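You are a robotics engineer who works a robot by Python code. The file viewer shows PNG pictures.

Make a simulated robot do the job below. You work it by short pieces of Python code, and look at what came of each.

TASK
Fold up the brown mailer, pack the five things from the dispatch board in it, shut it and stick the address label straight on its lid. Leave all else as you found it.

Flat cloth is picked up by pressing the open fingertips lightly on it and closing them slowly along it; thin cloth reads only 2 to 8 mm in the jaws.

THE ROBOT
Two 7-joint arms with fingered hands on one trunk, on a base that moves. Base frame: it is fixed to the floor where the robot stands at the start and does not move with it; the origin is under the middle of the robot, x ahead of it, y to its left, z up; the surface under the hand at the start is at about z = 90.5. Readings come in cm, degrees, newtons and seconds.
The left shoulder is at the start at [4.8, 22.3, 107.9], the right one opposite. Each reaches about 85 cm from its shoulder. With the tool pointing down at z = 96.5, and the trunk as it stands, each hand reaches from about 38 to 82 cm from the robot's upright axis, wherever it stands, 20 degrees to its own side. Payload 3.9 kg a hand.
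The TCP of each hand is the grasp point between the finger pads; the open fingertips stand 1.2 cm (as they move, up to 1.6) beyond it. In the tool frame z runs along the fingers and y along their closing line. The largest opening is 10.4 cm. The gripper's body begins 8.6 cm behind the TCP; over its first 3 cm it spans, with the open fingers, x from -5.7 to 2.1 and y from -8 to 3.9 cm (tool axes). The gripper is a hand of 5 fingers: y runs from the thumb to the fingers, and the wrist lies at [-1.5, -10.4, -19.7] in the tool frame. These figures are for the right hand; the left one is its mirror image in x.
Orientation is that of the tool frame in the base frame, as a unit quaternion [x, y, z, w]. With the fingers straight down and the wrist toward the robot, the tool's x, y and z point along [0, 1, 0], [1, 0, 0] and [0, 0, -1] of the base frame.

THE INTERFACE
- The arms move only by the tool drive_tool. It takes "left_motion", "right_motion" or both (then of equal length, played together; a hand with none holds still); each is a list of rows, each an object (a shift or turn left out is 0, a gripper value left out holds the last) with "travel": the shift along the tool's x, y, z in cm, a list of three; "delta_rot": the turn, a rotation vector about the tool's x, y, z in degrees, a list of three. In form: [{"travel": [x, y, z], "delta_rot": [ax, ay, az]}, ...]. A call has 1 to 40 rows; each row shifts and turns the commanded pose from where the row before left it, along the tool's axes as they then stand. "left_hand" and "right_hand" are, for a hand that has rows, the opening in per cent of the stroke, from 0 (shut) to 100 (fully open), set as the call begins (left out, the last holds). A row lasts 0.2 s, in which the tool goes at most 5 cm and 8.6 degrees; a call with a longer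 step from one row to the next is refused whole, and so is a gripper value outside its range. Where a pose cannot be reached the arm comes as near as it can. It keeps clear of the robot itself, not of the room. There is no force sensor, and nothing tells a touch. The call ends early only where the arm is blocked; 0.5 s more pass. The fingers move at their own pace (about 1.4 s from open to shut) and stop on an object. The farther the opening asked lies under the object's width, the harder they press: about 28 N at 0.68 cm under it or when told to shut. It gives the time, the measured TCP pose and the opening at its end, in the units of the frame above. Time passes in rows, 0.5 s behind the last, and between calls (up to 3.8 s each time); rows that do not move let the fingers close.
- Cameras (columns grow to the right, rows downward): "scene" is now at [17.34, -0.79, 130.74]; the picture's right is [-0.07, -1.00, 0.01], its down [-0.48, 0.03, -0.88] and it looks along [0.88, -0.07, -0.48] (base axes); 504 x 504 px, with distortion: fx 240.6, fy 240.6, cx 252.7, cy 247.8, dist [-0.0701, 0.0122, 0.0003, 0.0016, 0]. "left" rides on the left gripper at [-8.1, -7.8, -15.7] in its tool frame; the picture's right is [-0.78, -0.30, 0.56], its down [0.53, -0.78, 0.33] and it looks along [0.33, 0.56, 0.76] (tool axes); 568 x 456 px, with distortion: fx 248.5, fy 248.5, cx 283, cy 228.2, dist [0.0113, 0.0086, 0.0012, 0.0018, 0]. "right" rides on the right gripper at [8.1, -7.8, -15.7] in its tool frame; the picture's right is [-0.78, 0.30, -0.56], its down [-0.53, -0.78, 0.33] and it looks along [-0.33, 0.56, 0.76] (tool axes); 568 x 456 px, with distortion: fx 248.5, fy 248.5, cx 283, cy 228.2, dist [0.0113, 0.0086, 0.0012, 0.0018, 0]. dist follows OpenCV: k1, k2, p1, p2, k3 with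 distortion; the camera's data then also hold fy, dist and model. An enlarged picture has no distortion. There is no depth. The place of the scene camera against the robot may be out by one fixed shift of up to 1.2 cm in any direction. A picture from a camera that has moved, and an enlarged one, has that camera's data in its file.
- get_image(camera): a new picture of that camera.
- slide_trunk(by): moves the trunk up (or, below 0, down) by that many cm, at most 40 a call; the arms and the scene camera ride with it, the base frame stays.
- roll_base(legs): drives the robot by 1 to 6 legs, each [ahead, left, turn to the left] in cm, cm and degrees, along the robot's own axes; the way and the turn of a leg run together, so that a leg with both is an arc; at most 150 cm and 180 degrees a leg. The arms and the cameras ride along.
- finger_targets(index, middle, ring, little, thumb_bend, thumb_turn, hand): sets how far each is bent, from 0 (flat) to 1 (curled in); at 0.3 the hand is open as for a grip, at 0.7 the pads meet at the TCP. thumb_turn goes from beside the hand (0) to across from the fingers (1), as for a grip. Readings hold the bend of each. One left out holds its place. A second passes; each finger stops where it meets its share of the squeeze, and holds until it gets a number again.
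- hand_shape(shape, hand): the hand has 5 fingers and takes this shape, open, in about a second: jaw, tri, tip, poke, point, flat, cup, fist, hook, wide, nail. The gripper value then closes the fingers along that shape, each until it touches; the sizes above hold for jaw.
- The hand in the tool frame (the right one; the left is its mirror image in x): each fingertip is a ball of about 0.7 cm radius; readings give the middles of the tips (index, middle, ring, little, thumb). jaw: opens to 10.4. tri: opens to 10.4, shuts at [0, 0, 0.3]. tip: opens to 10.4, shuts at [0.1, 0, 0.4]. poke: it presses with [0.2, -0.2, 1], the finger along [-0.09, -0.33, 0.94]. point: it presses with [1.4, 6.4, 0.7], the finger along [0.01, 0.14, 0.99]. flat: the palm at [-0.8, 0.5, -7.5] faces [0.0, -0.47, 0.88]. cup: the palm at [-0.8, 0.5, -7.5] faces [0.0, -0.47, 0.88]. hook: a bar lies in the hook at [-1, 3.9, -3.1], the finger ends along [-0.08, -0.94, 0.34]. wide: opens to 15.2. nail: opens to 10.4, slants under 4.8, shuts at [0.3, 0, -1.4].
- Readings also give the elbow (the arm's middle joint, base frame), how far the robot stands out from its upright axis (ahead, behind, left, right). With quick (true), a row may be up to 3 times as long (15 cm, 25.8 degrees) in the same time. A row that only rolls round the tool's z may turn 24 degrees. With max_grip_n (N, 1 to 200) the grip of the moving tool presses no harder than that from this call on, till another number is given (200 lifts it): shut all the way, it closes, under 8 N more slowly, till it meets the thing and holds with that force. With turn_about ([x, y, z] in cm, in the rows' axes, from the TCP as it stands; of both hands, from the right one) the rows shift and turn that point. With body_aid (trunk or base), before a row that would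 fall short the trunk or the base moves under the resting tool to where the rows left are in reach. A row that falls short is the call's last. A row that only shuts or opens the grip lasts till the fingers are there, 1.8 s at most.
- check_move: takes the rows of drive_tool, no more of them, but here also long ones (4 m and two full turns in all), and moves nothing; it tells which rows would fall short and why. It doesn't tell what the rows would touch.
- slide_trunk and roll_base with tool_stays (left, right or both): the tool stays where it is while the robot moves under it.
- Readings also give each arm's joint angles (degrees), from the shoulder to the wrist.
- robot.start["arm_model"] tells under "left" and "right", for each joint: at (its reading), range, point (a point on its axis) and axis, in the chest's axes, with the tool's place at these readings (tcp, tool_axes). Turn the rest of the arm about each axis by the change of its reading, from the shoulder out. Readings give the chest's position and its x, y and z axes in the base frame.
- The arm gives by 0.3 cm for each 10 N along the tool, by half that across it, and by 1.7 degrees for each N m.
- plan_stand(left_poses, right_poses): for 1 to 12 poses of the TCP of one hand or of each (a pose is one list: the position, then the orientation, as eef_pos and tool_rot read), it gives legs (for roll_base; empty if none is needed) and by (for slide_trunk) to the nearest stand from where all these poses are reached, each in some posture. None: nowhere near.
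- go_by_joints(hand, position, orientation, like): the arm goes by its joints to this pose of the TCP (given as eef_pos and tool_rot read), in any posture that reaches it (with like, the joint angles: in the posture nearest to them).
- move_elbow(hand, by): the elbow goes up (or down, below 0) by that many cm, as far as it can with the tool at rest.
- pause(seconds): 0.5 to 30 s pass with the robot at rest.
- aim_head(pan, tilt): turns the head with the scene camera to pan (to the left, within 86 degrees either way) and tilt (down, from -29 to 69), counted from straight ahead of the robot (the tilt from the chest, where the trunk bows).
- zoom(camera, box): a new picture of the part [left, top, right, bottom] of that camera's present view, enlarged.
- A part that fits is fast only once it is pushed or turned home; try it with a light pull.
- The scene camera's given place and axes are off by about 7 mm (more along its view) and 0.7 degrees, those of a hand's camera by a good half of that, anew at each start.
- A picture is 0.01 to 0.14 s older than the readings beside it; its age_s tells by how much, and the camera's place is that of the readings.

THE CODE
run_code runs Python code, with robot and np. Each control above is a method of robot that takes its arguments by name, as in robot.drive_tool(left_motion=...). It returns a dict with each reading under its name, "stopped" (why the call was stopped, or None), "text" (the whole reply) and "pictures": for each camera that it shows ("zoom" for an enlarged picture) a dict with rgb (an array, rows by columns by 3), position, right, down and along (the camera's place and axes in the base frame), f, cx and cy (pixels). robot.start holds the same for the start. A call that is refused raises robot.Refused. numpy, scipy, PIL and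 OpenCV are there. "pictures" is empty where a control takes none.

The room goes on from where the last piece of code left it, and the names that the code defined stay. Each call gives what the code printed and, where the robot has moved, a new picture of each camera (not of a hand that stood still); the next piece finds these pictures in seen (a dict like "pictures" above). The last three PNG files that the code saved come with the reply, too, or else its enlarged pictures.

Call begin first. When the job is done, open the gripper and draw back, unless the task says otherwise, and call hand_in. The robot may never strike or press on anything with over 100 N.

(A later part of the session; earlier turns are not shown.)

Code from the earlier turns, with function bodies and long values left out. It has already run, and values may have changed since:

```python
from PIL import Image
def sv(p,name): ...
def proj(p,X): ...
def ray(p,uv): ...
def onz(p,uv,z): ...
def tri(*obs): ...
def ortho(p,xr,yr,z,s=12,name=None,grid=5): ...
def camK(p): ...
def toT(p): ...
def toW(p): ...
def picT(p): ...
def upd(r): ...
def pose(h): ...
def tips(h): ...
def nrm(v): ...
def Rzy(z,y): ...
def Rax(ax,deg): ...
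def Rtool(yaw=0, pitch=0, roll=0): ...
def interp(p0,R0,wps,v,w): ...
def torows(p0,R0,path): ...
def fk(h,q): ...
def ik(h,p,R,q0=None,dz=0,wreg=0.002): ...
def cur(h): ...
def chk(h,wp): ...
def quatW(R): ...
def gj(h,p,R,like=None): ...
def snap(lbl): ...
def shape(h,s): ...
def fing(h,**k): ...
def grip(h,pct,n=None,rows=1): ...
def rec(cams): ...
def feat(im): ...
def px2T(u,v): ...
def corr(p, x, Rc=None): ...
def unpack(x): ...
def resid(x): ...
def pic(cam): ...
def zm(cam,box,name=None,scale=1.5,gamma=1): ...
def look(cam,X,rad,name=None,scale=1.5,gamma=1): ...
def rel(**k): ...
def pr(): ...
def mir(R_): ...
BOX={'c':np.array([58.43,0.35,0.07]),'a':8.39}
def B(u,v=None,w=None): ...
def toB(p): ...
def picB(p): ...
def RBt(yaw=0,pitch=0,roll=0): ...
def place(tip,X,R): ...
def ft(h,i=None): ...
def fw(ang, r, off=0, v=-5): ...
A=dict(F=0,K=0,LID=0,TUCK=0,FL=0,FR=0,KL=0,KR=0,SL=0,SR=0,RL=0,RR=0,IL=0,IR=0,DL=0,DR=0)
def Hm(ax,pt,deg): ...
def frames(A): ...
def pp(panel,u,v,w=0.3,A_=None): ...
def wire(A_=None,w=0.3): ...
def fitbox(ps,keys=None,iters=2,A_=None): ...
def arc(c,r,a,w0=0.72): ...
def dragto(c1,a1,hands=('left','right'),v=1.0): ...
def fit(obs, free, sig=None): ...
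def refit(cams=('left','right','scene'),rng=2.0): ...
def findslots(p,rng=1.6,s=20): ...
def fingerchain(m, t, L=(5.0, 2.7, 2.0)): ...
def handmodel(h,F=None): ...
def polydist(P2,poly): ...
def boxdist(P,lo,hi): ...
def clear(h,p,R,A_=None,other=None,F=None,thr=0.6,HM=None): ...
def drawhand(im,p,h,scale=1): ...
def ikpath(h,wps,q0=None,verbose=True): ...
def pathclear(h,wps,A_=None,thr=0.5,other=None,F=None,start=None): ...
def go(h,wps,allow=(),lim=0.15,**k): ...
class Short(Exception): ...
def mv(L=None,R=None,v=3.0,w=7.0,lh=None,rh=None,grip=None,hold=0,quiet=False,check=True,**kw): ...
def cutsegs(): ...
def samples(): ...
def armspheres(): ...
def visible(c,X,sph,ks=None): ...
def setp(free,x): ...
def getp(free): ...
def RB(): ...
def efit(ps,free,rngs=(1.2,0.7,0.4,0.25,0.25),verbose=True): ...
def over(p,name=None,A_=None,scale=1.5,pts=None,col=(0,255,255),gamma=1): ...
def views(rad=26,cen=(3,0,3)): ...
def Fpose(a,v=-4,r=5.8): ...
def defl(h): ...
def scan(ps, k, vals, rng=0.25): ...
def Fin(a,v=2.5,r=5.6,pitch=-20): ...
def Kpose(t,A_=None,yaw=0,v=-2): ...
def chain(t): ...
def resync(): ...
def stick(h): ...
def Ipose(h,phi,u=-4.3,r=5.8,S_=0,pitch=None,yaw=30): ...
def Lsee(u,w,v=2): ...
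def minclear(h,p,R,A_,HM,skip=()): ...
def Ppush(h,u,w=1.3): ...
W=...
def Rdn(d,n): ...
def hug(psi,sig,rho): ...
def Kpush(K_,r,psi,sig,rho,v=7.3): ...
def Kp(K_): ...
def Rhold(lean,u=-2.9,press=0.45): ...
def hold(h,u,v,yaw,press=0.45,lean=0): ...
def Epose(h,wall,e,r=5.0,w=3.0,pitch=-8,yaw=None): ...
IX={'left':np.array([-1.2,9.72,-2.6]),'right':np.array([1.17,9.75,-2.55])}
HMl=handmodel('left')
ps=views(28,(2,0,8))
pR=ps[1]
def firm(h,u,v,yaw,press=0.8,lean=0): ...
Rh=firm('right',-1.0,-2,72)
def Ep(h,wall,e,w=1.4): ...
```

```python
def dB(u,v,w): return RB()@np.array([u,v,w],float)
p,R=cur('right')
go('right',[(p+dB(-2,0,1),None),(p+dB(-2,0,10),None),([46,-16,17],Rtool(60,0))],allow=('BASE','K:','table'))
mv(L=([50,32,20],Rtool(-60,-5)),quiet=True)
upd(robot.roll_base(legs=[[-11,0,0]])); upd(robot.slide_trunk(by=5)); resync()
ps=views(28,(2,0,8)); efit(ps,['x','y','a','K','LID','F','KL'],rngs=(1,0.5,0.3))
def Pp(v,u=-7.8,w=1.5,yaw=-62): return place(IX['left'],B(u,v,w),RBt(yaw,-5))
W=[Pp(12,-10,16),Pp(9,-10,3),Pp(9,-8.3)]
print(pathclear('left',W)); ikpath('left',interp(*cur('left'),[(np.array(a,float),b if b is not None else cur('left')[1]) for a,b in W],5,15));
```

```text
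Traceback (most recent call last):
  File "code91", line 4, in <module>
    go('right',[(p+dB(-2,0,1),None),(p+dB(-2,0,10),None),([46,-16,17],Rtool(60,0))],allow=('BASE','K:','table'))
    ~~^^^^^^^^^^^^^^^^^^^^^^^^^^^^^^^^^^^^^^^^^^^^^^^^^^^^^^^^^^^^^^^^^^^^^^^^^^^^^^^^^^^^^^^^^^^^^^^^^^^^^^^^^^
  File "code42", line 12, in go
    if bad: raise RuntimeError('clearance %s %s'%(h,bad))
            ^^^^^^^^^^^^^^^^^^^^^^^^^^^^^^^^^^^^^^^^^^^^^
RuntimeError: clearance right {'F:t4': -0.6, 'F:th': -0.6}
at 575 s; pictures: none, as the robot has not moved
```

```python
print(toB(tips('right')))
grip('right',45); upd(robot.pause(seconds=0.5))
p,R=cur('right')
go('right',[(p+dB(-1.2,0,1),None),(p+dB(-2,0,10),None),([46,-16,17],Rtool(60,0))],allow=('BASE','K:','table'))
mv(L=([50,32,20],Rtool(-60,-5)),quiet=True)
upd(robot.roll_base(legs=[[-11,0,0]])); upd(robot.slide_trunk(by=5)); resync()
ps=views(28,(2,0,8)); efit(ps,['x','y','a','K','LID','F','KL'],rngs=(1,0.5,0.3))
def Pp(v,u=-7.8,w=1.5,yaw=-62): return place(IX['left'],B(u,v,w),RBt(yaw,-5))
W=[Pp(12,-10,16),Pp(9,-10,3),Pp(9,-8.3)]
print(pathclear('left',W)); ikpath('left',interp(*cur('left'),[(np.array(a,float),b if b is not None else cur('left')[1]) for a,b in W],5,15));
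```

```text
[[ 2.59  6.78  2.64]
 [ 3.95  5.86  2.55]
 [ 5.37  4.89  2.94]
 [ 6.47  3.78  4.88]
 [-4.1  -3.07  2.78]]
right at [ 46.16 -15.97  16.99] err [ 0.16  0.03 -0.01] rerr 0.1 w 4.67 q [ 80  58 -35 112 103 -94  -6]
fit {'x': 48.21, 'y': -2.3, 'a': 30.6, 'K': 89.0, 'LID': -5.3, 'F': 89.8, 'KL': 2.3} med res 0.02 n {'K': 0, 'LID': 0, 'F': 89, 'KL': 66}
{'FL:f3': 0.1, 'F:t0': 0.5, 'FL:f2': 0.1}
left ik worst 0.0 qmin [ 77.  27. -86. 105.  47. -96.  -2.] qmax [ 93.  54. -53. 135. 101. -84.  71.]
at 590 s; pictures: scene, right, left, 882_zoom.png
```

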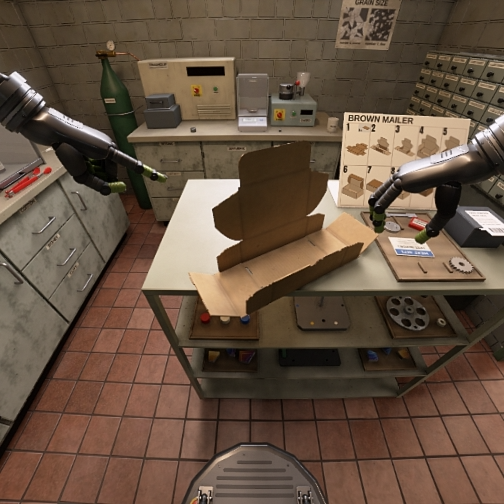

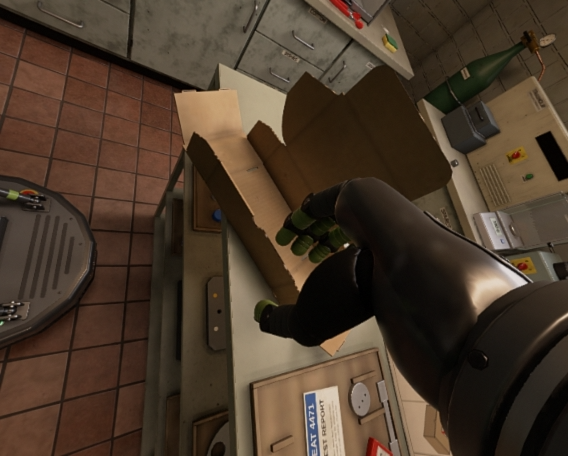

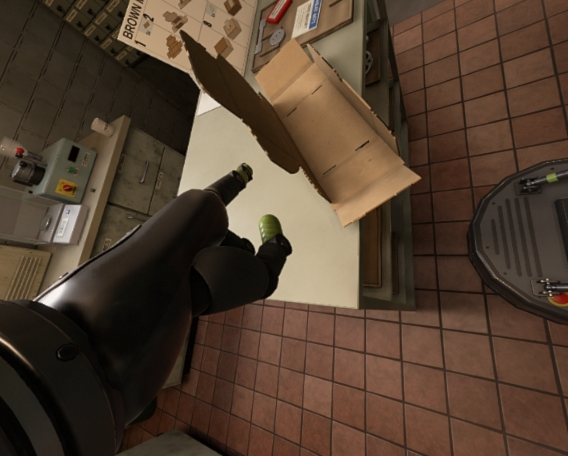

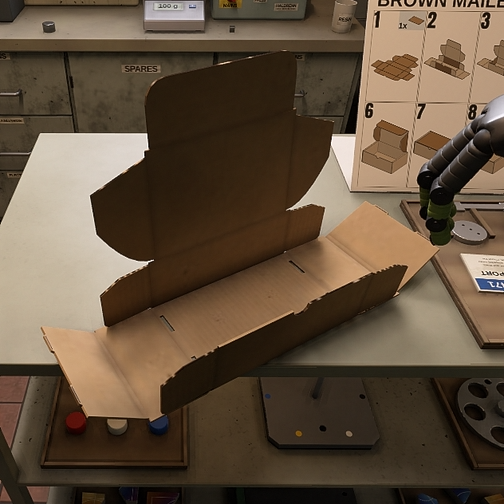

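```python
def Pp(v,u=-7.8,w=1.5,yaw=-48): return place(IX['left'],B(u,v,w),RBt(yaw,-5))
go('left',[Pp(10,-12,16),Pp(6,-10,3),Pp(6,-8.2)])
def wide_fit(ps,keys=('x','y','a')): efit(ps,list(keys),rngs=(2,1.4,1,0.6,0.3))
for i in range(3):
    mv(L=Pp(6,-7.8+2.7),v=0.6,quiet=True)
    BOX['c']+=dB(2.0,0.2,0); BOX['a']-=5.5
    ps=views(28,(2,0,8)); wide_fit(ps); print(toB(tips('left')[0]))
    mv(L=Pp(6,-8.1),v=1,quiet=True)
over(ps[2],'a.png');
```

```text
near: {'F:t0': 0.4}
left at [29.02  2.93  0.02] err [0.03 0.14 0.19] rerr 0.2 w 5.18 q [ 90  16 -98 124  51 -86  94]
fit {'x': 50.53, 'y': -1.06, 'a': 24.7} med res 0.01 n {}
[-8.01  5.11  2.15]
fit {'x': 53.11, 'y': -0.12, 'a': 19.1} med res 0.02 n {}
[-7.98  4.97  2.13]
fit {'x': 55.64, 'y': 0.53, 'a': 13.4} med res 0.02 n {}
[-8.1   5.39  1.44]
at 602 s; pictures: scene, left, a.png
```

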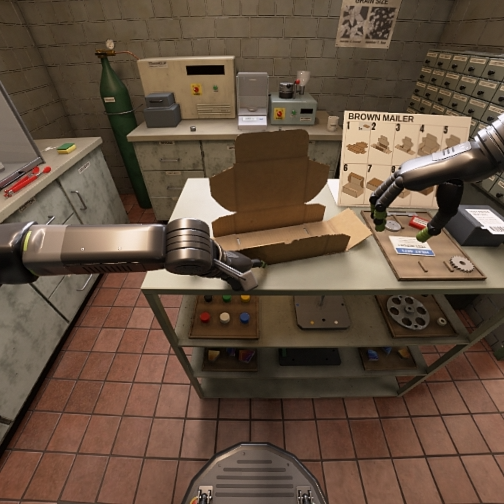

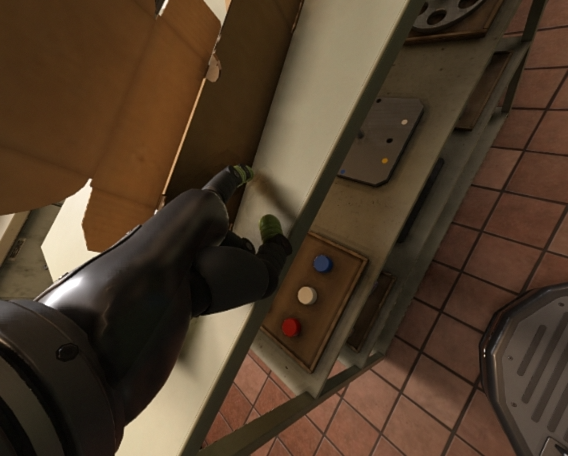

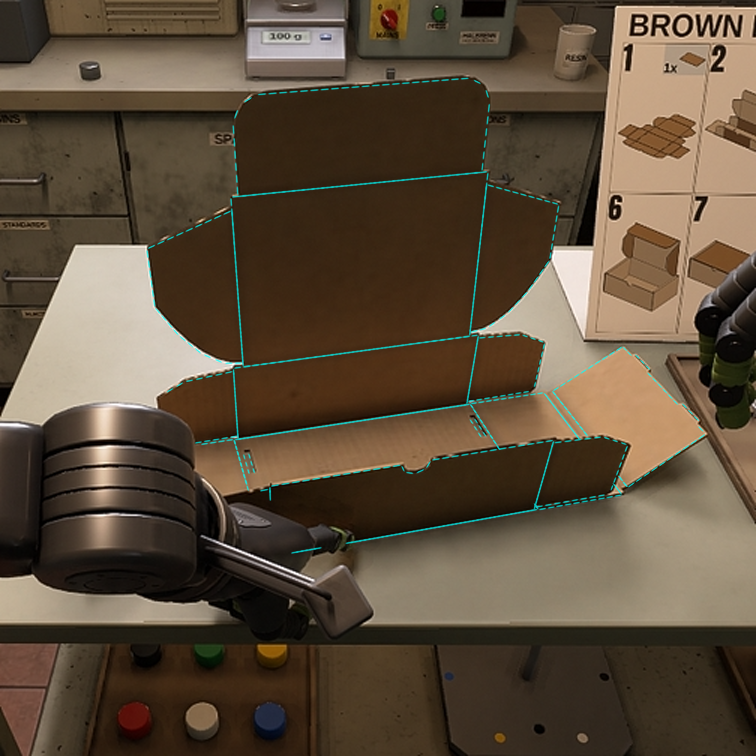

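```python
go('left',[Pp(6,-10,3),Pp(12,-12,14),([40,22,16],Rtool(-45,0))],allow=('F:t0',))
mv(R=([38,-16,17],None),quiet=True)
upd(robot.roll_base(legs=[[7,-2,0]])); resync()
grip('right',100); upd(robot.pause(seconds=1))
ps=views(28,(2,0,8)); efit(ps,['x','y','a','K','LID','F','KL'],rngs=(1,0.5,0.3))
Rh=firm('right',-1.0,-2,78,0.75)
def Ep(h,wall,e,w=1.7):
    yaw=np.interp(e,[0,45,90,130],[97,92,78,68]) if wall=='K' else np.interp(e,[0,60,130],[55,80,92])
    return Epose(h,wall,e,r=5.2,w=w,pitch=-23,yaw=yaw)
for e in(-12,0,30,60,90,110,132):
    print(e,{k:v for k,v in clear('left',*Ep('left','F',e),{'FL':max(e,0)},other=Rh,HM=HMl).items() if not k.startswith('FL:t0')})
ikpath('left',[Ep('left','F',e) for e in range(-12,131,20)]); ikpath('right',[Rh])
go('right',[(Rh[0]+dB(-3,-8,14),Rh[1]),(Rh[0]+[0,0,11],Rh[1]),(Rh[0]+[0,0,2.3],Rh[1])])
mv(R=Rh,v=0.5); print(defl('right'),toB(tips('right'))[:,2])
p,R=Ep('left','F',-14); go('left',[(p+dB(-2,0,9),R),(p,R)])
mv(L=[Ep('left','F',e) for e in range(-8,31,6)],v=1.0)
A['FL']=22; ps=views(22,(0,3,5)); efit(ps,['x','y','a','F','FL'],rngs=(1.5,1,0.5,0.3)); over(ps[0],'a.png'); print(defl('left'),ft('left',0))
```

```text
left at [40.09 21.98 15.9 ] err [ 0.09 -0.02 -0.1 ] rerr 0.3 w 5.06 q [104  55 -85 112  92 -65  15]
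fit {'x': 55.63, 'y': 0.52, 'a': 13.3, 'K': 88.4, 'LID': -4.8, 'F': 89.9, 'KL': 2.7} med res 0.01 n {'K': 0, 'LID': 0, 'F': 90, 'KL': 46}
-12 {}
0 {'FL:f0': -0.1}
30 {'FL:f0': -0.1, 'IL:f1': 0.3, 'IL:f2': 0.2}
60 {'FL:f0': -0.1, 'IL:t4': 0.4, 'IL:th': 0.4}
90 {'FL:f0': -0.1}
110 {'FL:f0': -0.1}
132 {'FL:f0': -0.1}
left ik worst 0.0 qmin [ 93.  33. -93.  85.  84. -77. -26.] qmax [ 95.  52. -90. 124.  96. -75.  32.]
right ik worst 0.0 qmin [ 70.  23. -58.  68.  93. -79. -55.] qmax [ 70.  23. -58.  68.  93. -79. -55.]
right at [55.56 -1.56  3.08] err [ 0.14 -0.01  0.24] rerr 0.4 w 9.84 q [ 72  22 -56  69  92 -82 -53]
right at [55.41 -1.54  1.27] err [-0.01  0.01  0.73] rerr 0.6 w 9.78 q [ 70  23 -56  69  92 -80 -54]
(array([ 0.5, -0.2, -0.2]), array([-0.01,  0.01,  0.73])) [1.15 1.1  1.36 3.34 0.95]
left at [36.61 20.86  3.4 ] err [-0.03 -0.    0.08] rerr 0.2 w 5.05 q [ 97  52 -95 125  84 -75  32]
left at [41.89 23.18  3.26] err [-0.04  0.05 -0.07] rerr 0.4 w 5.3 q [ 95  51 -93 112  89 -75   8]
fit {'x': 55.63, 'y': 0.47, 'a': 13.4, 'F': 90.6, 'FL': 29.5} med res 0.02 n {'F': 67, 'FL': 39}
(array([-0. ,  0.3, -0.2]), array([-0.04,  0.05, -0.07])) [-1.09  9.73 -2.79]
at 625 s; pictures: scene, right, left, a.png
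```

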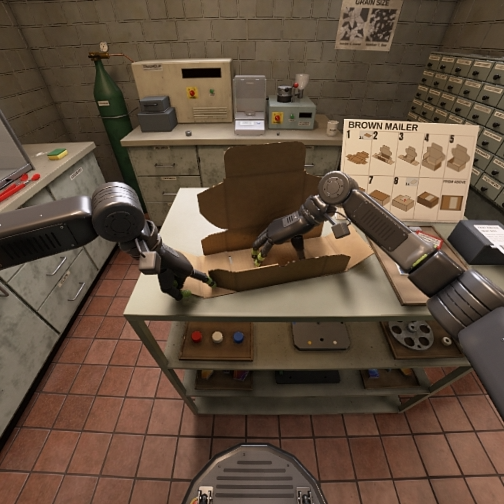

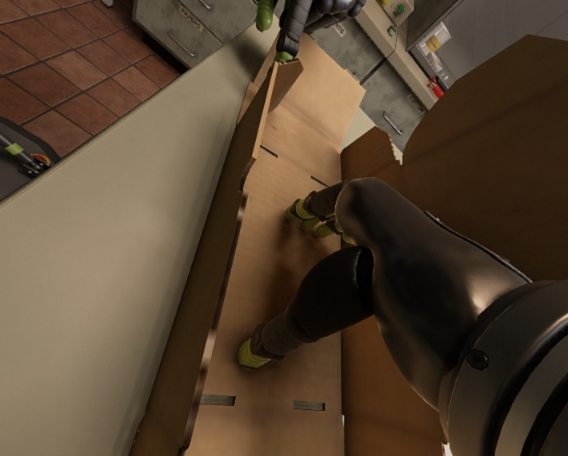

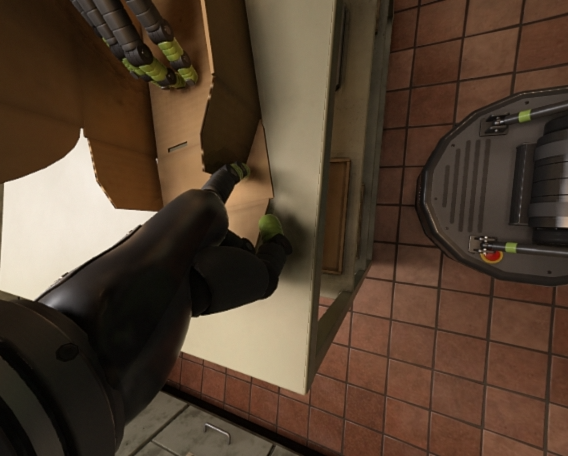

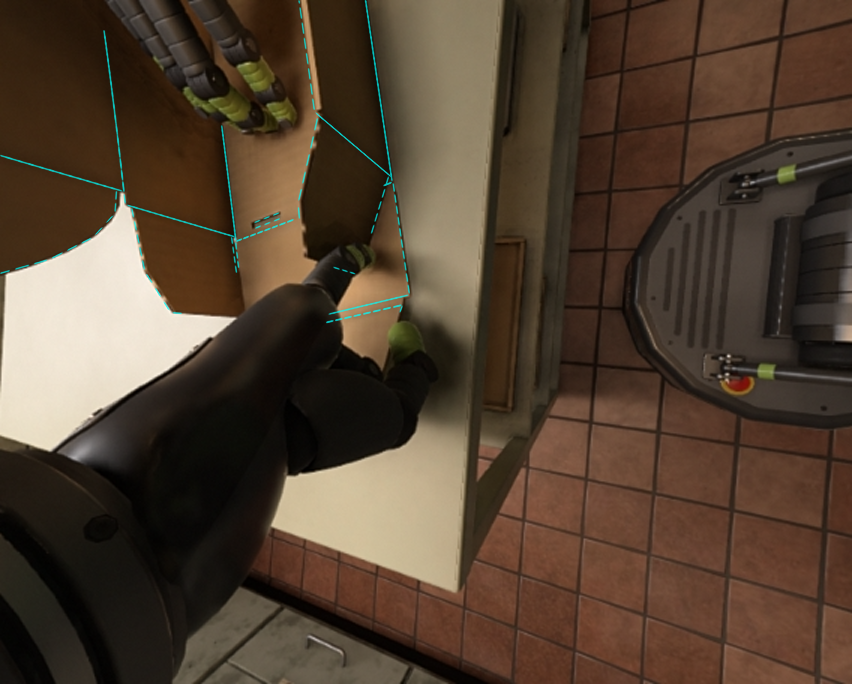

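```python
def slip(keys,tol=(0.8,3),rad=22,cen=(0,0,5),rngs=(1.2,0.8,0.5,0.3)):
    c0,a0=BOX['c'].copy(),BOX['a']; ps=views(rad,cen); efit(ps,['x','y','a']+keys,rngs=rngs)
    if np.linalg.norm(BOX['c']-c0)>tol[0] or abs(BOX['a']-a0)>tol[1]: over(ps[2],'slip.png'); raise RuntimeError('box slipped')
    return ps
mv(L=[Ep('left','F',e) for e in range(34,77,6)],v=1.0,quiet=True); A['FL']=74; ps=slip(['F','FL'])
mv(L=[Ep('left','F',e) for e in range(82,131,6)],v=1.0,quiet=True); A['FL']=126; ps=slip(['F','FL']); over(ps[0],'a.png')
upd(robot.pause(seconds=1))
mv(L=[Ep('left','F',e) for e in range(122,55,-11)],v=1.5,quiet=True); A['FL']=92; ps=views(22,(0,0,5)); print(scan(ps,'FL',np.arange(65,120,3))); efit(ps,['x','y','a','F','FL'],rngs=(0.6,0.3)); over(ps[0],'b.png');
```

```text
fit {'x': 55.65, 'y': 0.51, 'a': 13.4, 'F': 90.4, 'FL': 72.1} med res 0.03 n {'F': 69, 'FL': 46}
fit {'x': 55.61, 'y': 0.51, 'a': 13.4, 'F': 84.7, 'FL': 133.0} med res 0.03 n {'F': 77, 'FL': 46}
92.0
fit {'x': 55.62, 'y': 0.52, 'a': 13.3, 'F': 84.3, 'FL': 92.1} med res 0.01 n {'F': 66, 'FL': 63}
at 634 s; pictures: scene, right, left, a.png, b.png
```

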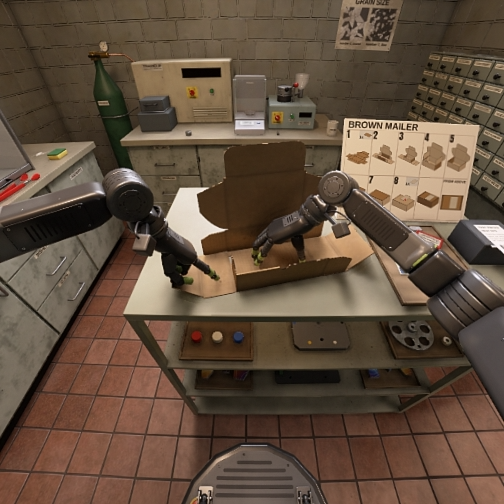

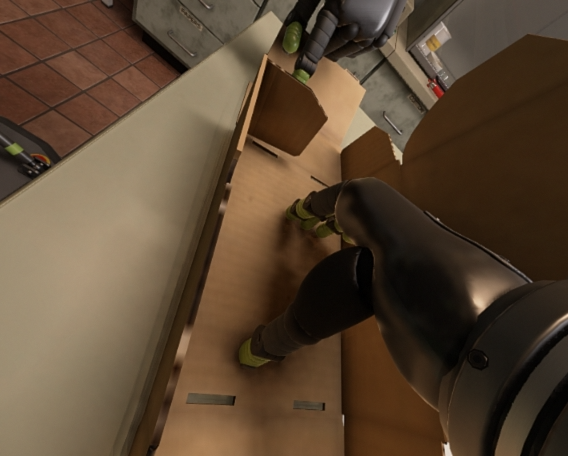

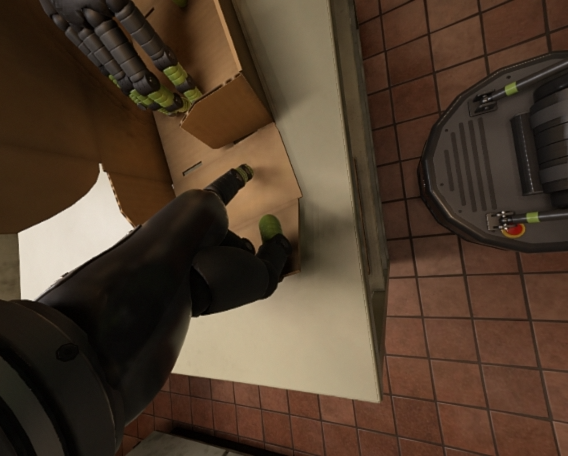

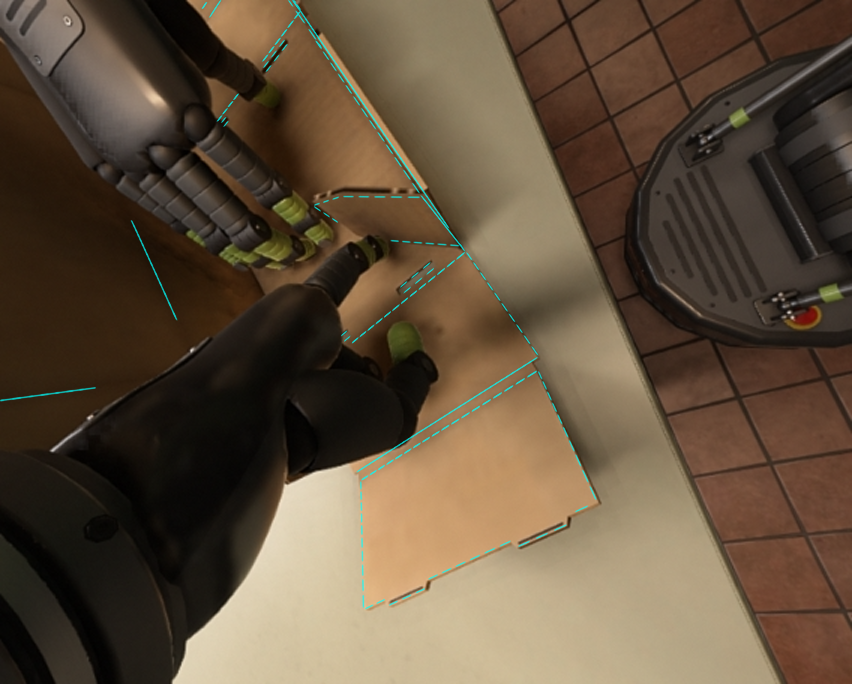

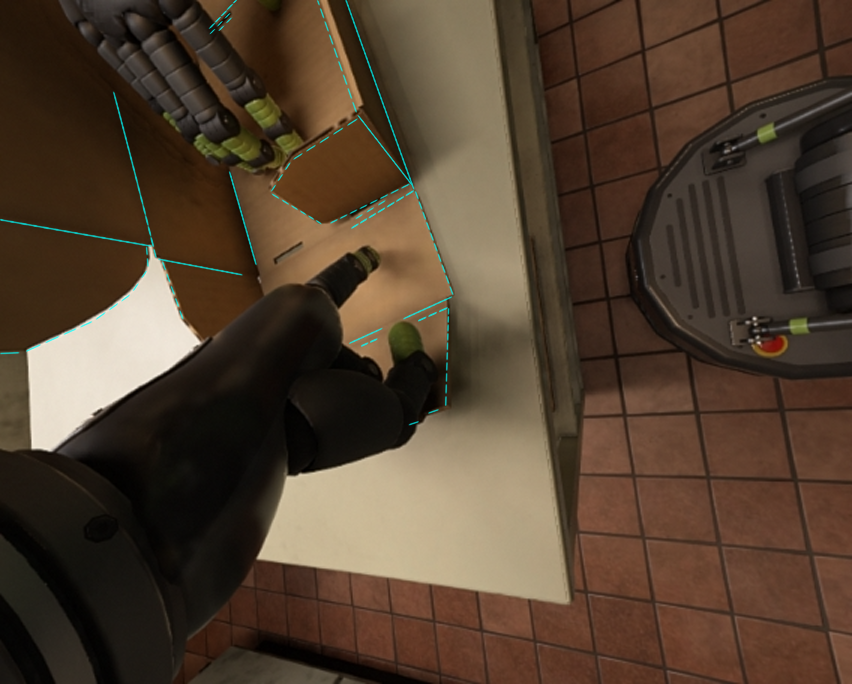

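```python
def Ep(h,wall,e,w=1.7):
    if wall=='K':
        yaw=np.interp(e,[0,30,60,90,130],[100,95,82,66,55]); pitch=np.interp(e,[0,60,130],[-23,-23,-18])
    else: yaw=np.interp(e,[0,60,130],[55,80,92]); pitch=-23
    return Epose(h,wall,e,r=5.2,w=w,pitch=pitch,yaw=yaw)
for e in(-12,0,15,30,45,60,75,90,110,126):
    print(e,{k:v for k,v in clear('left',*Ep('left','K',e),{'KL':max(e,2)},HM=HMl).items() if not k.startswith('KL:t0')})
ikpath('left',[Ep('left','K',e) for e in range(-12,131,20)]); print({k:v for k,v in clear('right',*cur('right'),{'KL':126},other=False).items() if k[:2]=='KL'})
p,R=Ep('left','K',-14); p0=cur('left')[0]
WL=[(p0+dB(0,2,8),None),(p+dB(-4,9,10),R),(p+dB(1,5,6),R),(p,R)]; print(pathclear('left',WL))
```

```text
-12 {}
0 {'KL:f0': 0.2}
15 {'KL:f0': -0.1, 'IL:t4': -0.2, 'IL:th': -0.2}
30 {'KL:f0': -0.1, 'IL:t4': -0.7, 'IL:th': -0.7}
45 {'KL:f0': -0.1, 'IL:t4': -0.2, 'IL:th': -0.2}
60 {'KL:f0': -0.1, 'IL:t4': 0.5, 'IL:th': 0.5}
75 {'KL:f0': -0.1}
90 {'KL:f0': -0.0}
110 {'KL:f0': 0.0}
126 {'KL:f0': 0.1}
left ik worst 0.0 qmin [ 91.  24. -89.  46.  83. -85. -65.] qmax [ 91.  40. -86.  97. 100. -72.  19.]
{}
{}
at 634 s; pictures: none, as the robot has not moved
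```

```python
go('left',WL[:2])
fing('left',thumb_bend=0.55,thumb_turn=0.0); upd(robot.pause(seconds=1.5)); print(ft('left')); HMl=handmodel('left')
bad=False
for e in(-12,0,15,30,45,60,75,90,110,126):
    o={k:v for k,v in clear('left',*Ep('left','K',e),{'KL':max(e,2)},HM=HMl).items() if not k.startswith('KL:')}; print(e,o)
    bad|=any(v<(0.8 if k[0]=='H' else 0) for k,v in o.items())
if not bad:
    go('left',WL[2:])
    mv(L=[Ep('left','K',e) for e in range(-8,35,6)],v=1.0,quiet=True); A['KL']=32; ps=slip(['K','KL']); over(ps[0],'a.png')
```

```text
left at [55.78 35.2  13.2 ] err [ 0.14 -0.19 -0.06] rerr 0.3 w 5.06 q [100  41 -85  64 104 -95 -61]
[[-1.09  9.63 -2.44]
 [ 0.95 -0.72 -5.66]
 [ 2.49 -0.87 -6.35]
 [ 3.72 -0.98 -6.78]
 [-9.06 -0.9  -4.67]]
-12 {}
0 {}
15 {}
30 {}
45 {}
60 {}
75 {}
90 {}
110 {}
126 {}
left at [61.91 27.47  3.31] err [ 0.3  -0.09  0.05] rerr 0.1 w 11.97 q [ 93  24 -89  46 102 -84 -66]
fit {'x': 55.66, 'y': 0.54, 'a': 13.3, 'K': 88.7, 'KL': 33.1} med res 0.01 n {'K': 0, 'KL': 57}
at 644 s; pictures: scene, right, left, a.png
```

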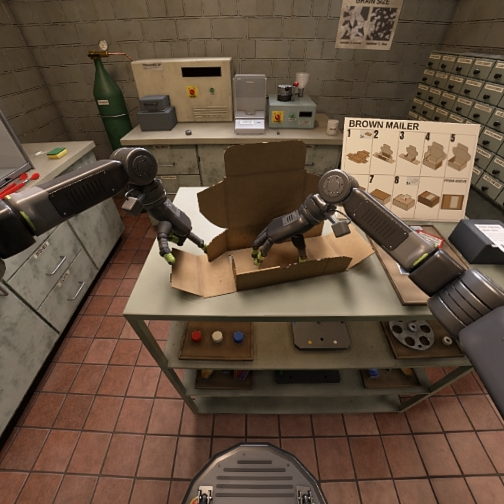

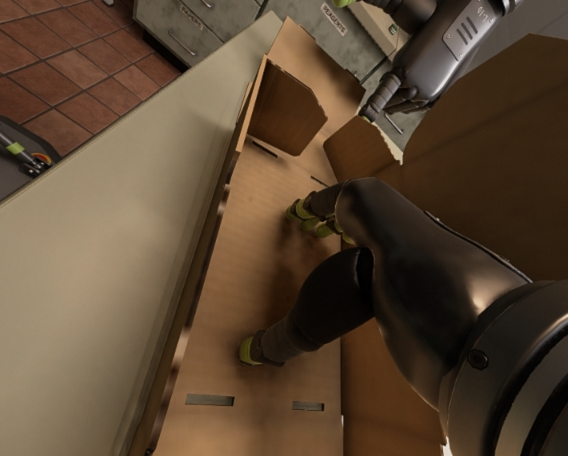

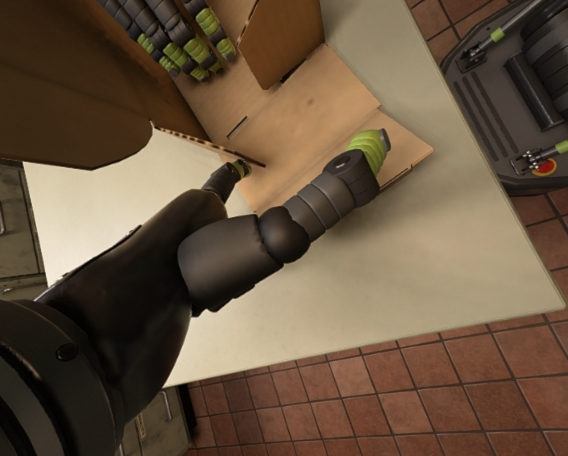

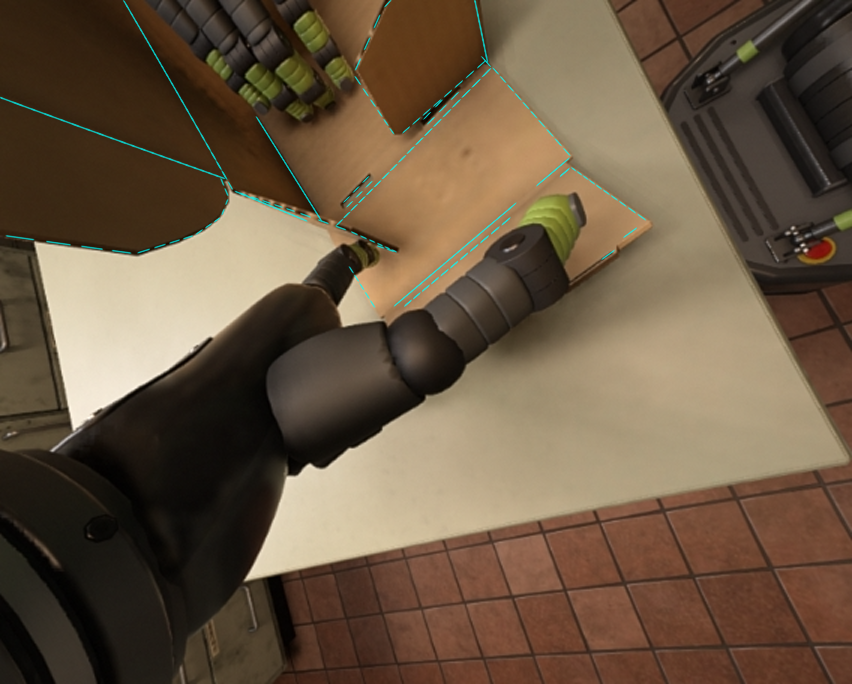

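```python
mv(L=[Ep('left','K',e) for e in range(40,124,6)]+[Ep('left','K',123)],v=1.0,quiet=True); A['KL']=122; ps=slip(['K','KL'])
upd(robot.pause(seconds=1))
mv(L=[Ep('left','K',e) for e in range(115,55,-11)],v=1.5,quiet=True); A['KL']=85; ps=views(22,(0,0,5)); print(scan(ps,'KL',np.arange(65,110,3))); efit(ps,['x','y','a','F','FL','K','LID','KL'],rngs=(0.6,0.3)); over(ps[0],'a.png'); over(ps[1],'b.png');
```

```text
fit {'x': 55.66, 'y': 0.47, 'a': 13.4, 'K': 88.8, 'KL': 123.9} med res 0.03 n {'K': 0, 'KL': 34}
92.0
fit {'x': 55.67, 'y': 0.48, 'a': 13.3, 'F': 84.4, 'FL': 92.1, 'K': 86.2, 'LID': -6.5, 'KL': 92.0} med res 0.04 n {'F': 60, 'FL': 62, 'K': 0, 'LID': 0, 'KL': 57}
at 655 s; pictures: scene, left, a.png, b.png
```

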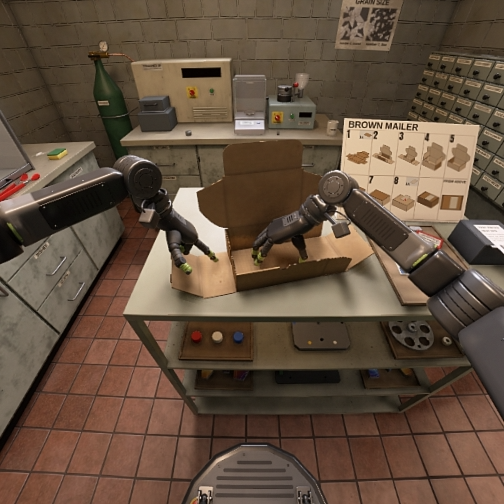

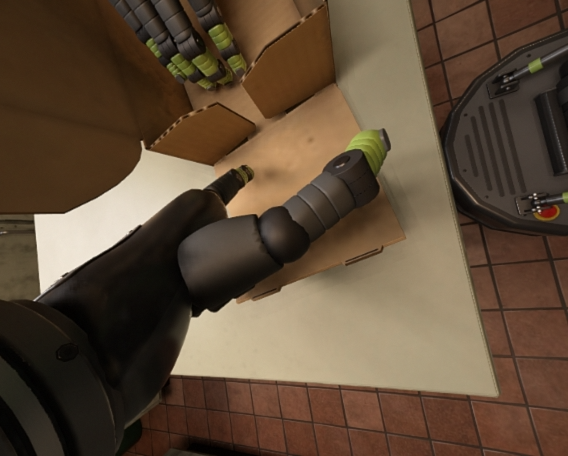

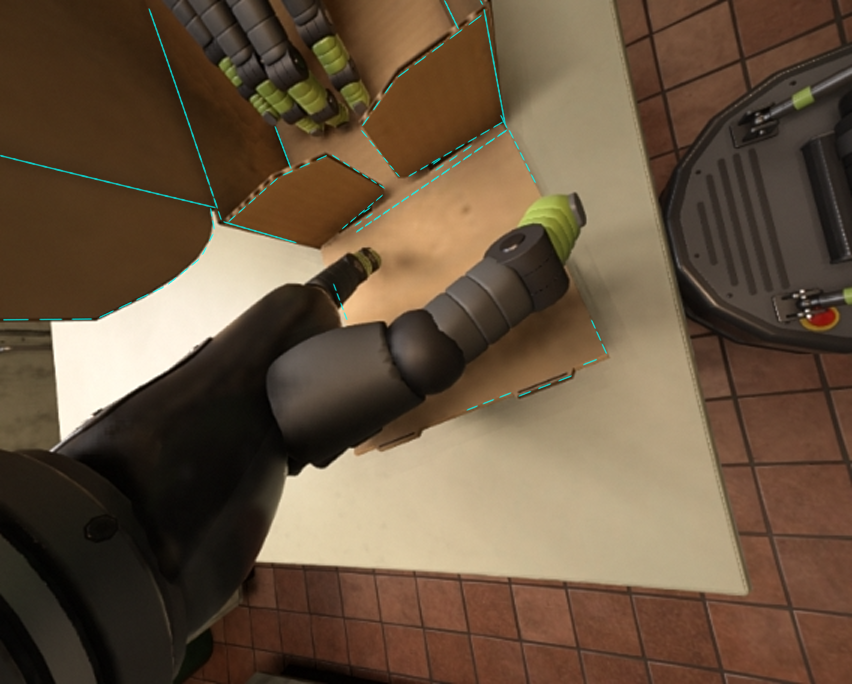

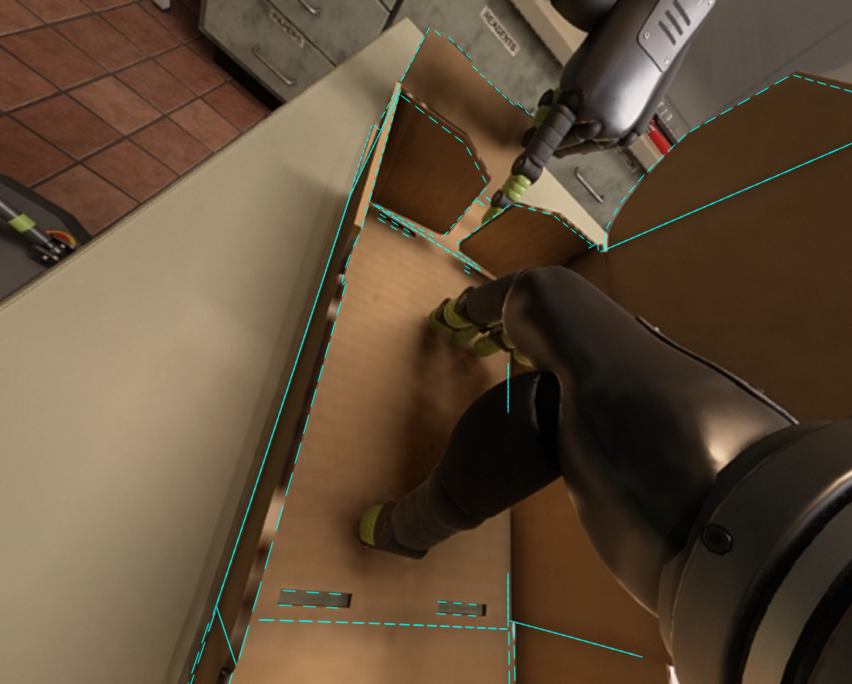

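```python
def Fp(a,v=5): return place(IX['left'],pp('F',-6.9-6.0,v,-0.78,{'F':a}),RBt(-55,0))
p0=cur('left')[0]
go('left',[(p0+dB(0,2,9),None),(Fp(70)[0]+dB(-1,4,8),Fp(70)[1]),Fp(72)])
mv(L=[Fp(a) for a in(80,88,96,101)],v=0.5)
upd(robot.pause(seconds=4))
A['F']=92; ps=slip(['F','FL']); print(defl('left'),ft('left',0))
mv(L=[Fp(a) for a in(90,72)],v=1); ps=slip(['F','FL']); over(ps[1],'a.png');
```

```text
left at [38.62 10.52  3.05] err [-0.06  0.03  0.01] rerr 0.2 w 11.97 q [ 90  44 -93 131  57 -63  53]
left at [41.41 11.2   3.62] err [-0.16  0.02 -0.07] rerr 0.6 w 12.26 q [ 92  45 -93 126  61 -60  47]
fit {'x': 56.27, 'y': 0.48, 'a': 10.5, 'F': 94.8, 'FL': 90.7} med res 0.04 n {'F': 69, 'FL': 19}
(array([-0.1,  0.1,  0. ]), array([ 0.  ,  0.14, -0.03])) [-1.14  9.59 -2.49]
left at [39.94 11.35  2.9 ] err [ 0.15  0.05 -0.14] rerr 0.3 w 11.92 q [ 91  46 -93 128  60 -59  46]
fit {'x': 56.34, 'y': 0.56, 'a': 10.2, 'F': 93.9, 'FL': 90.8} med res 0.02 n {'F': 80, 'FL': 28}
at 670 s; pictures: scene, left, a.png
```

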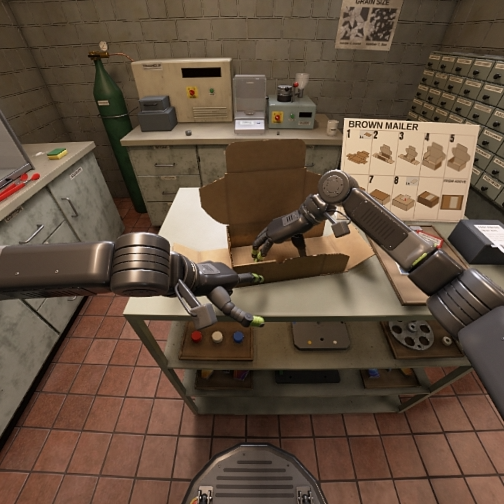

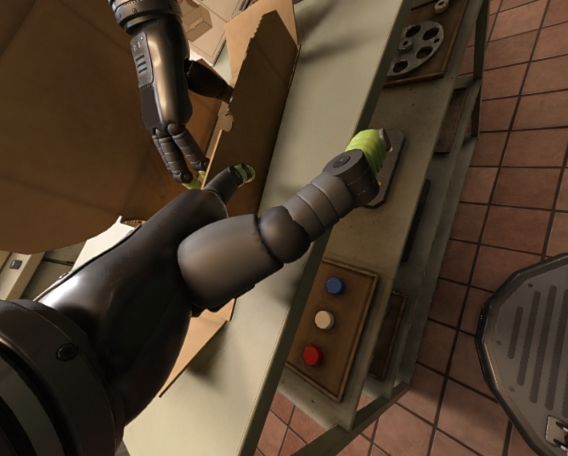

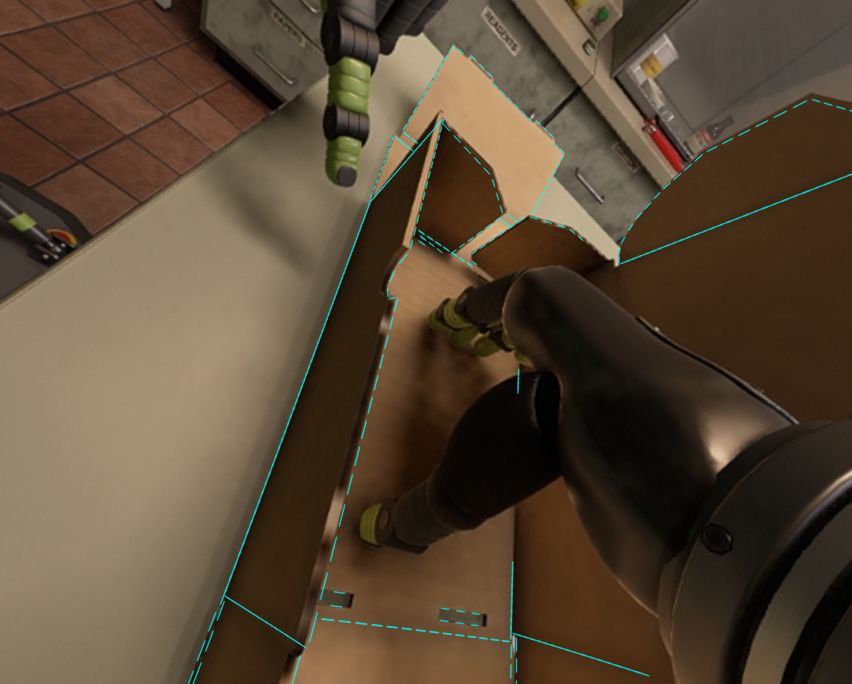

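```python
def Fi(a,v=7.8): return place(IX['left'],pp('F',-6.9-6.1,v,1.04,{'F':a}),RBt(-75,-20))
for a in(105,87): print(clear('left',*Fi(a),{'F':min(a,94)}))
p,R=Fi(106)
go('left',[(cur('left')[0]+dB(-1,1,7),None),(p+[0,0,4],R),(p,R)],allow=('F:','FL:'))
mv(L=[Fi(a) for a in(98,92,87)],v=0.4); mv(L=Fi(105),v=0.6,quiet=True); mv(L=(cur('left')[0]+dB(0,1,5),None),quiet=True)
A['F']=88; ps=slip(['F','FL','K','LID','KL']); over(ps[1],'a.png');
```

```text
{}
{'F:f0': 0.4, 'F:t0': -0.1}
left at [47.35 17.19  6.65] err [-0.12  0.15 -0.07] rerr 0.3 w 11.92 q [ 97  38 -91  98  95 -75  -5]
left at [45.5  16.7   7.15] err [-0.04  0.01 -0.09] rerr 0.1 w 11.93 q [ 97  39 -90 102  94 -75  -2]
fit {'x': 56.34, 'y': 0.6, 'a': 10.3, 'F': 87.6, 'FL': 91.2, 'K': 85.9, 'LID': -5.0, 'KL': 91.7} med res 0.03 n {'F': 90, 'FL': 44, 'K': 0, 'LID': 0, 'KL': 32}
at 679 s; pictures: scene, left, a.png
```

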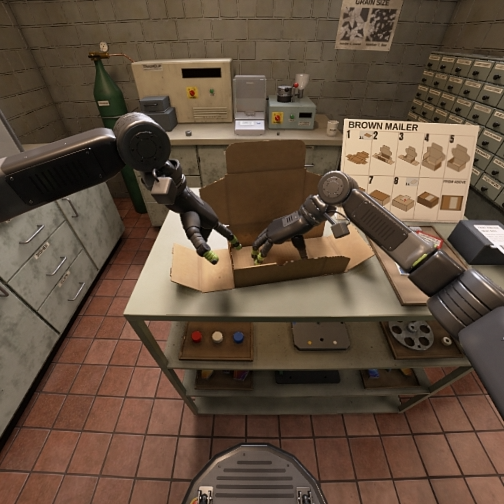

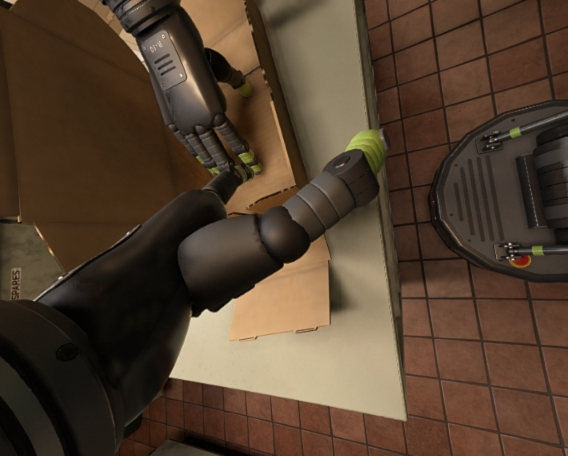

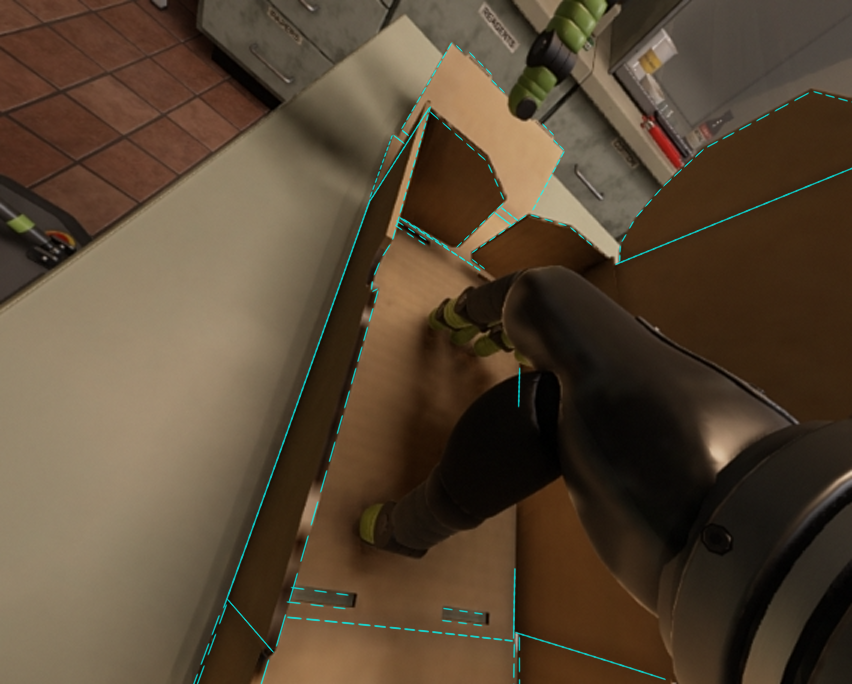

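```python
go('left',[(cur('left')[0]+dB(0,14,4),RBt(-85,0)),(B(-1,38,12),RBt(-90,20))])
shape('left','flat'); upd(robot.pause(seconds=1.5)); print(ft('left')); HMl=handmodel('left')
ps=views(28,(0,5,5)); A['RL']=30; A['IL']=12; efit(ps,['x','y','a','RL','SL'],rngs=(1,0.5,0.3))
def palm(h,sig):
    s=1 if h=='left' else -1; sg=np.radians(sig); return RB()@Rdn([0,-s*np.cos(sg),-np.sin(sg)],[0,0,-1])
def Spose(h,S_,phi0):
    s=1 if h=='left' else -1; n='L' if s>0 else 'R'
    phi=phi0+np.interp(S_,[0,25,45,60],[0,14,8,0]); A_={'S'+n:S_,'R'+n:phi*0.7,'I'+n:phi*0.3}
    d=np.interp(S_,[0,20,50,65],[3.8,3.3,-0.7,-1.9])
    X=pp('I'+n,0,s*(18.8+d),-0.78,A_) if d>0 else pp('S'+n,0,s*(18.5+min(d,-0.4)),-0.78,A_)
    return place(ft(h,1),X,palm(h,np.interp(S_,[0,50,90],[14,14,22]))),A_
for S_ in(-5,0,10,20,30,40,50,60,75,92):
    P,A_=Spose('left',S_,42); A_['SL']=max(S_,0); print(S_,toB(P[0]+P[1]@ft('left',1)),clear('left',*P,A_,HM=HMl,thr=0.4),{k:v for k,v in clear('right',*cur('right'),A_,other=False).items() if k[:2] in('IL','SL')})
ikpath('left',[Spose('left',s_,42)[0] for s_ in range(-5,95,10)]);
```

```text
left at [48.62 37.94 11.89] err [ 0.04  0.13 -0.18] rerr 0.5 w 11.93 q [ 83  69 -74  78 140 -77 -74]
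[[-1.25  9.65 -2.35]
 [ 1.1  10.59 -1.97]
 [ 3.22  9.76 -2.39]
 [ 5.52  7.45 -3.53]
 [-4.05  5.6  -4.73]]
fit {'x': 56.37, 'y': 0.62, 'a': 10.3, 'RL': 26.1, 'SL': 1.1} med res 0.04 n {'RL': 0, 'SL': 43}
-5 [ 0.   22.3   1.35] {'table:t4': -0.4, 'table:th': -0.4} {}
0 [-0.   22.16  2.35] {'IL:t1': 0.1} {}
10 [ 0.   21.19  4.39] {'IL:t1': 0.1} {}
20 [ 0.   19.89  6.11] {'IL:t1': 0.1} {}
30 [ 0.   18.5   6.29] {'IL:t1': 0.1} {}
40 [ 0.   17.49  6.15] {'RL:t1': 0.3, 'IL:t1': 0.1} {}
50 [ 0.   16.03  4.88] {'SL:t1': 0.1, 'RL:t1': 0.2} {}
60 [ 0.   14.73  5.01] {'SL:t1': 0.1} {}
75 [ 0.   13.24  5.46] {'SL:t1': 0.1} {}
92 [ 0.   11.58  5.93] {'SL:t1': 0.1} {}
left ik worst 0.0 qmin [ 59.  53. -80.  72. 136. -62. -97.] qmax [ 72.  59. -73.  85. 149. -50. -74.]
at 685 s; pictures: scene, left, 1035_zoom.png
```

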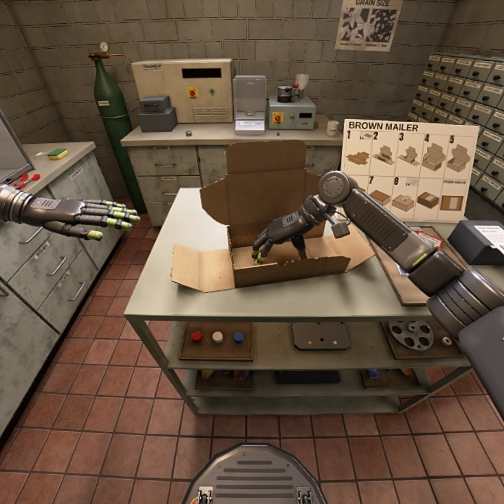

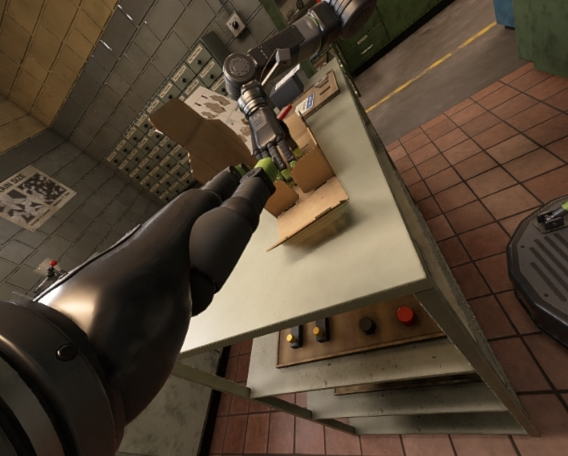

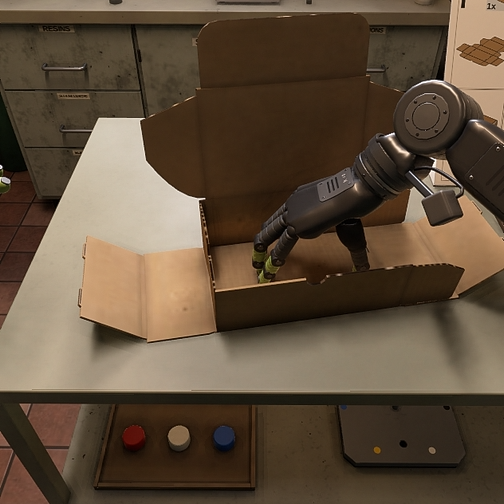

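```python
ps=views()
over(ps[2],'a.png'); over(ps[0],'b.png'); sv(pic('scene'),'c.png') if False else Image.fromarray(pic('scene')['rgb']).resize((1008,1008)).save('c.png')
```

```text
at 688 s; pictures: a.png, b.png, c.png
```

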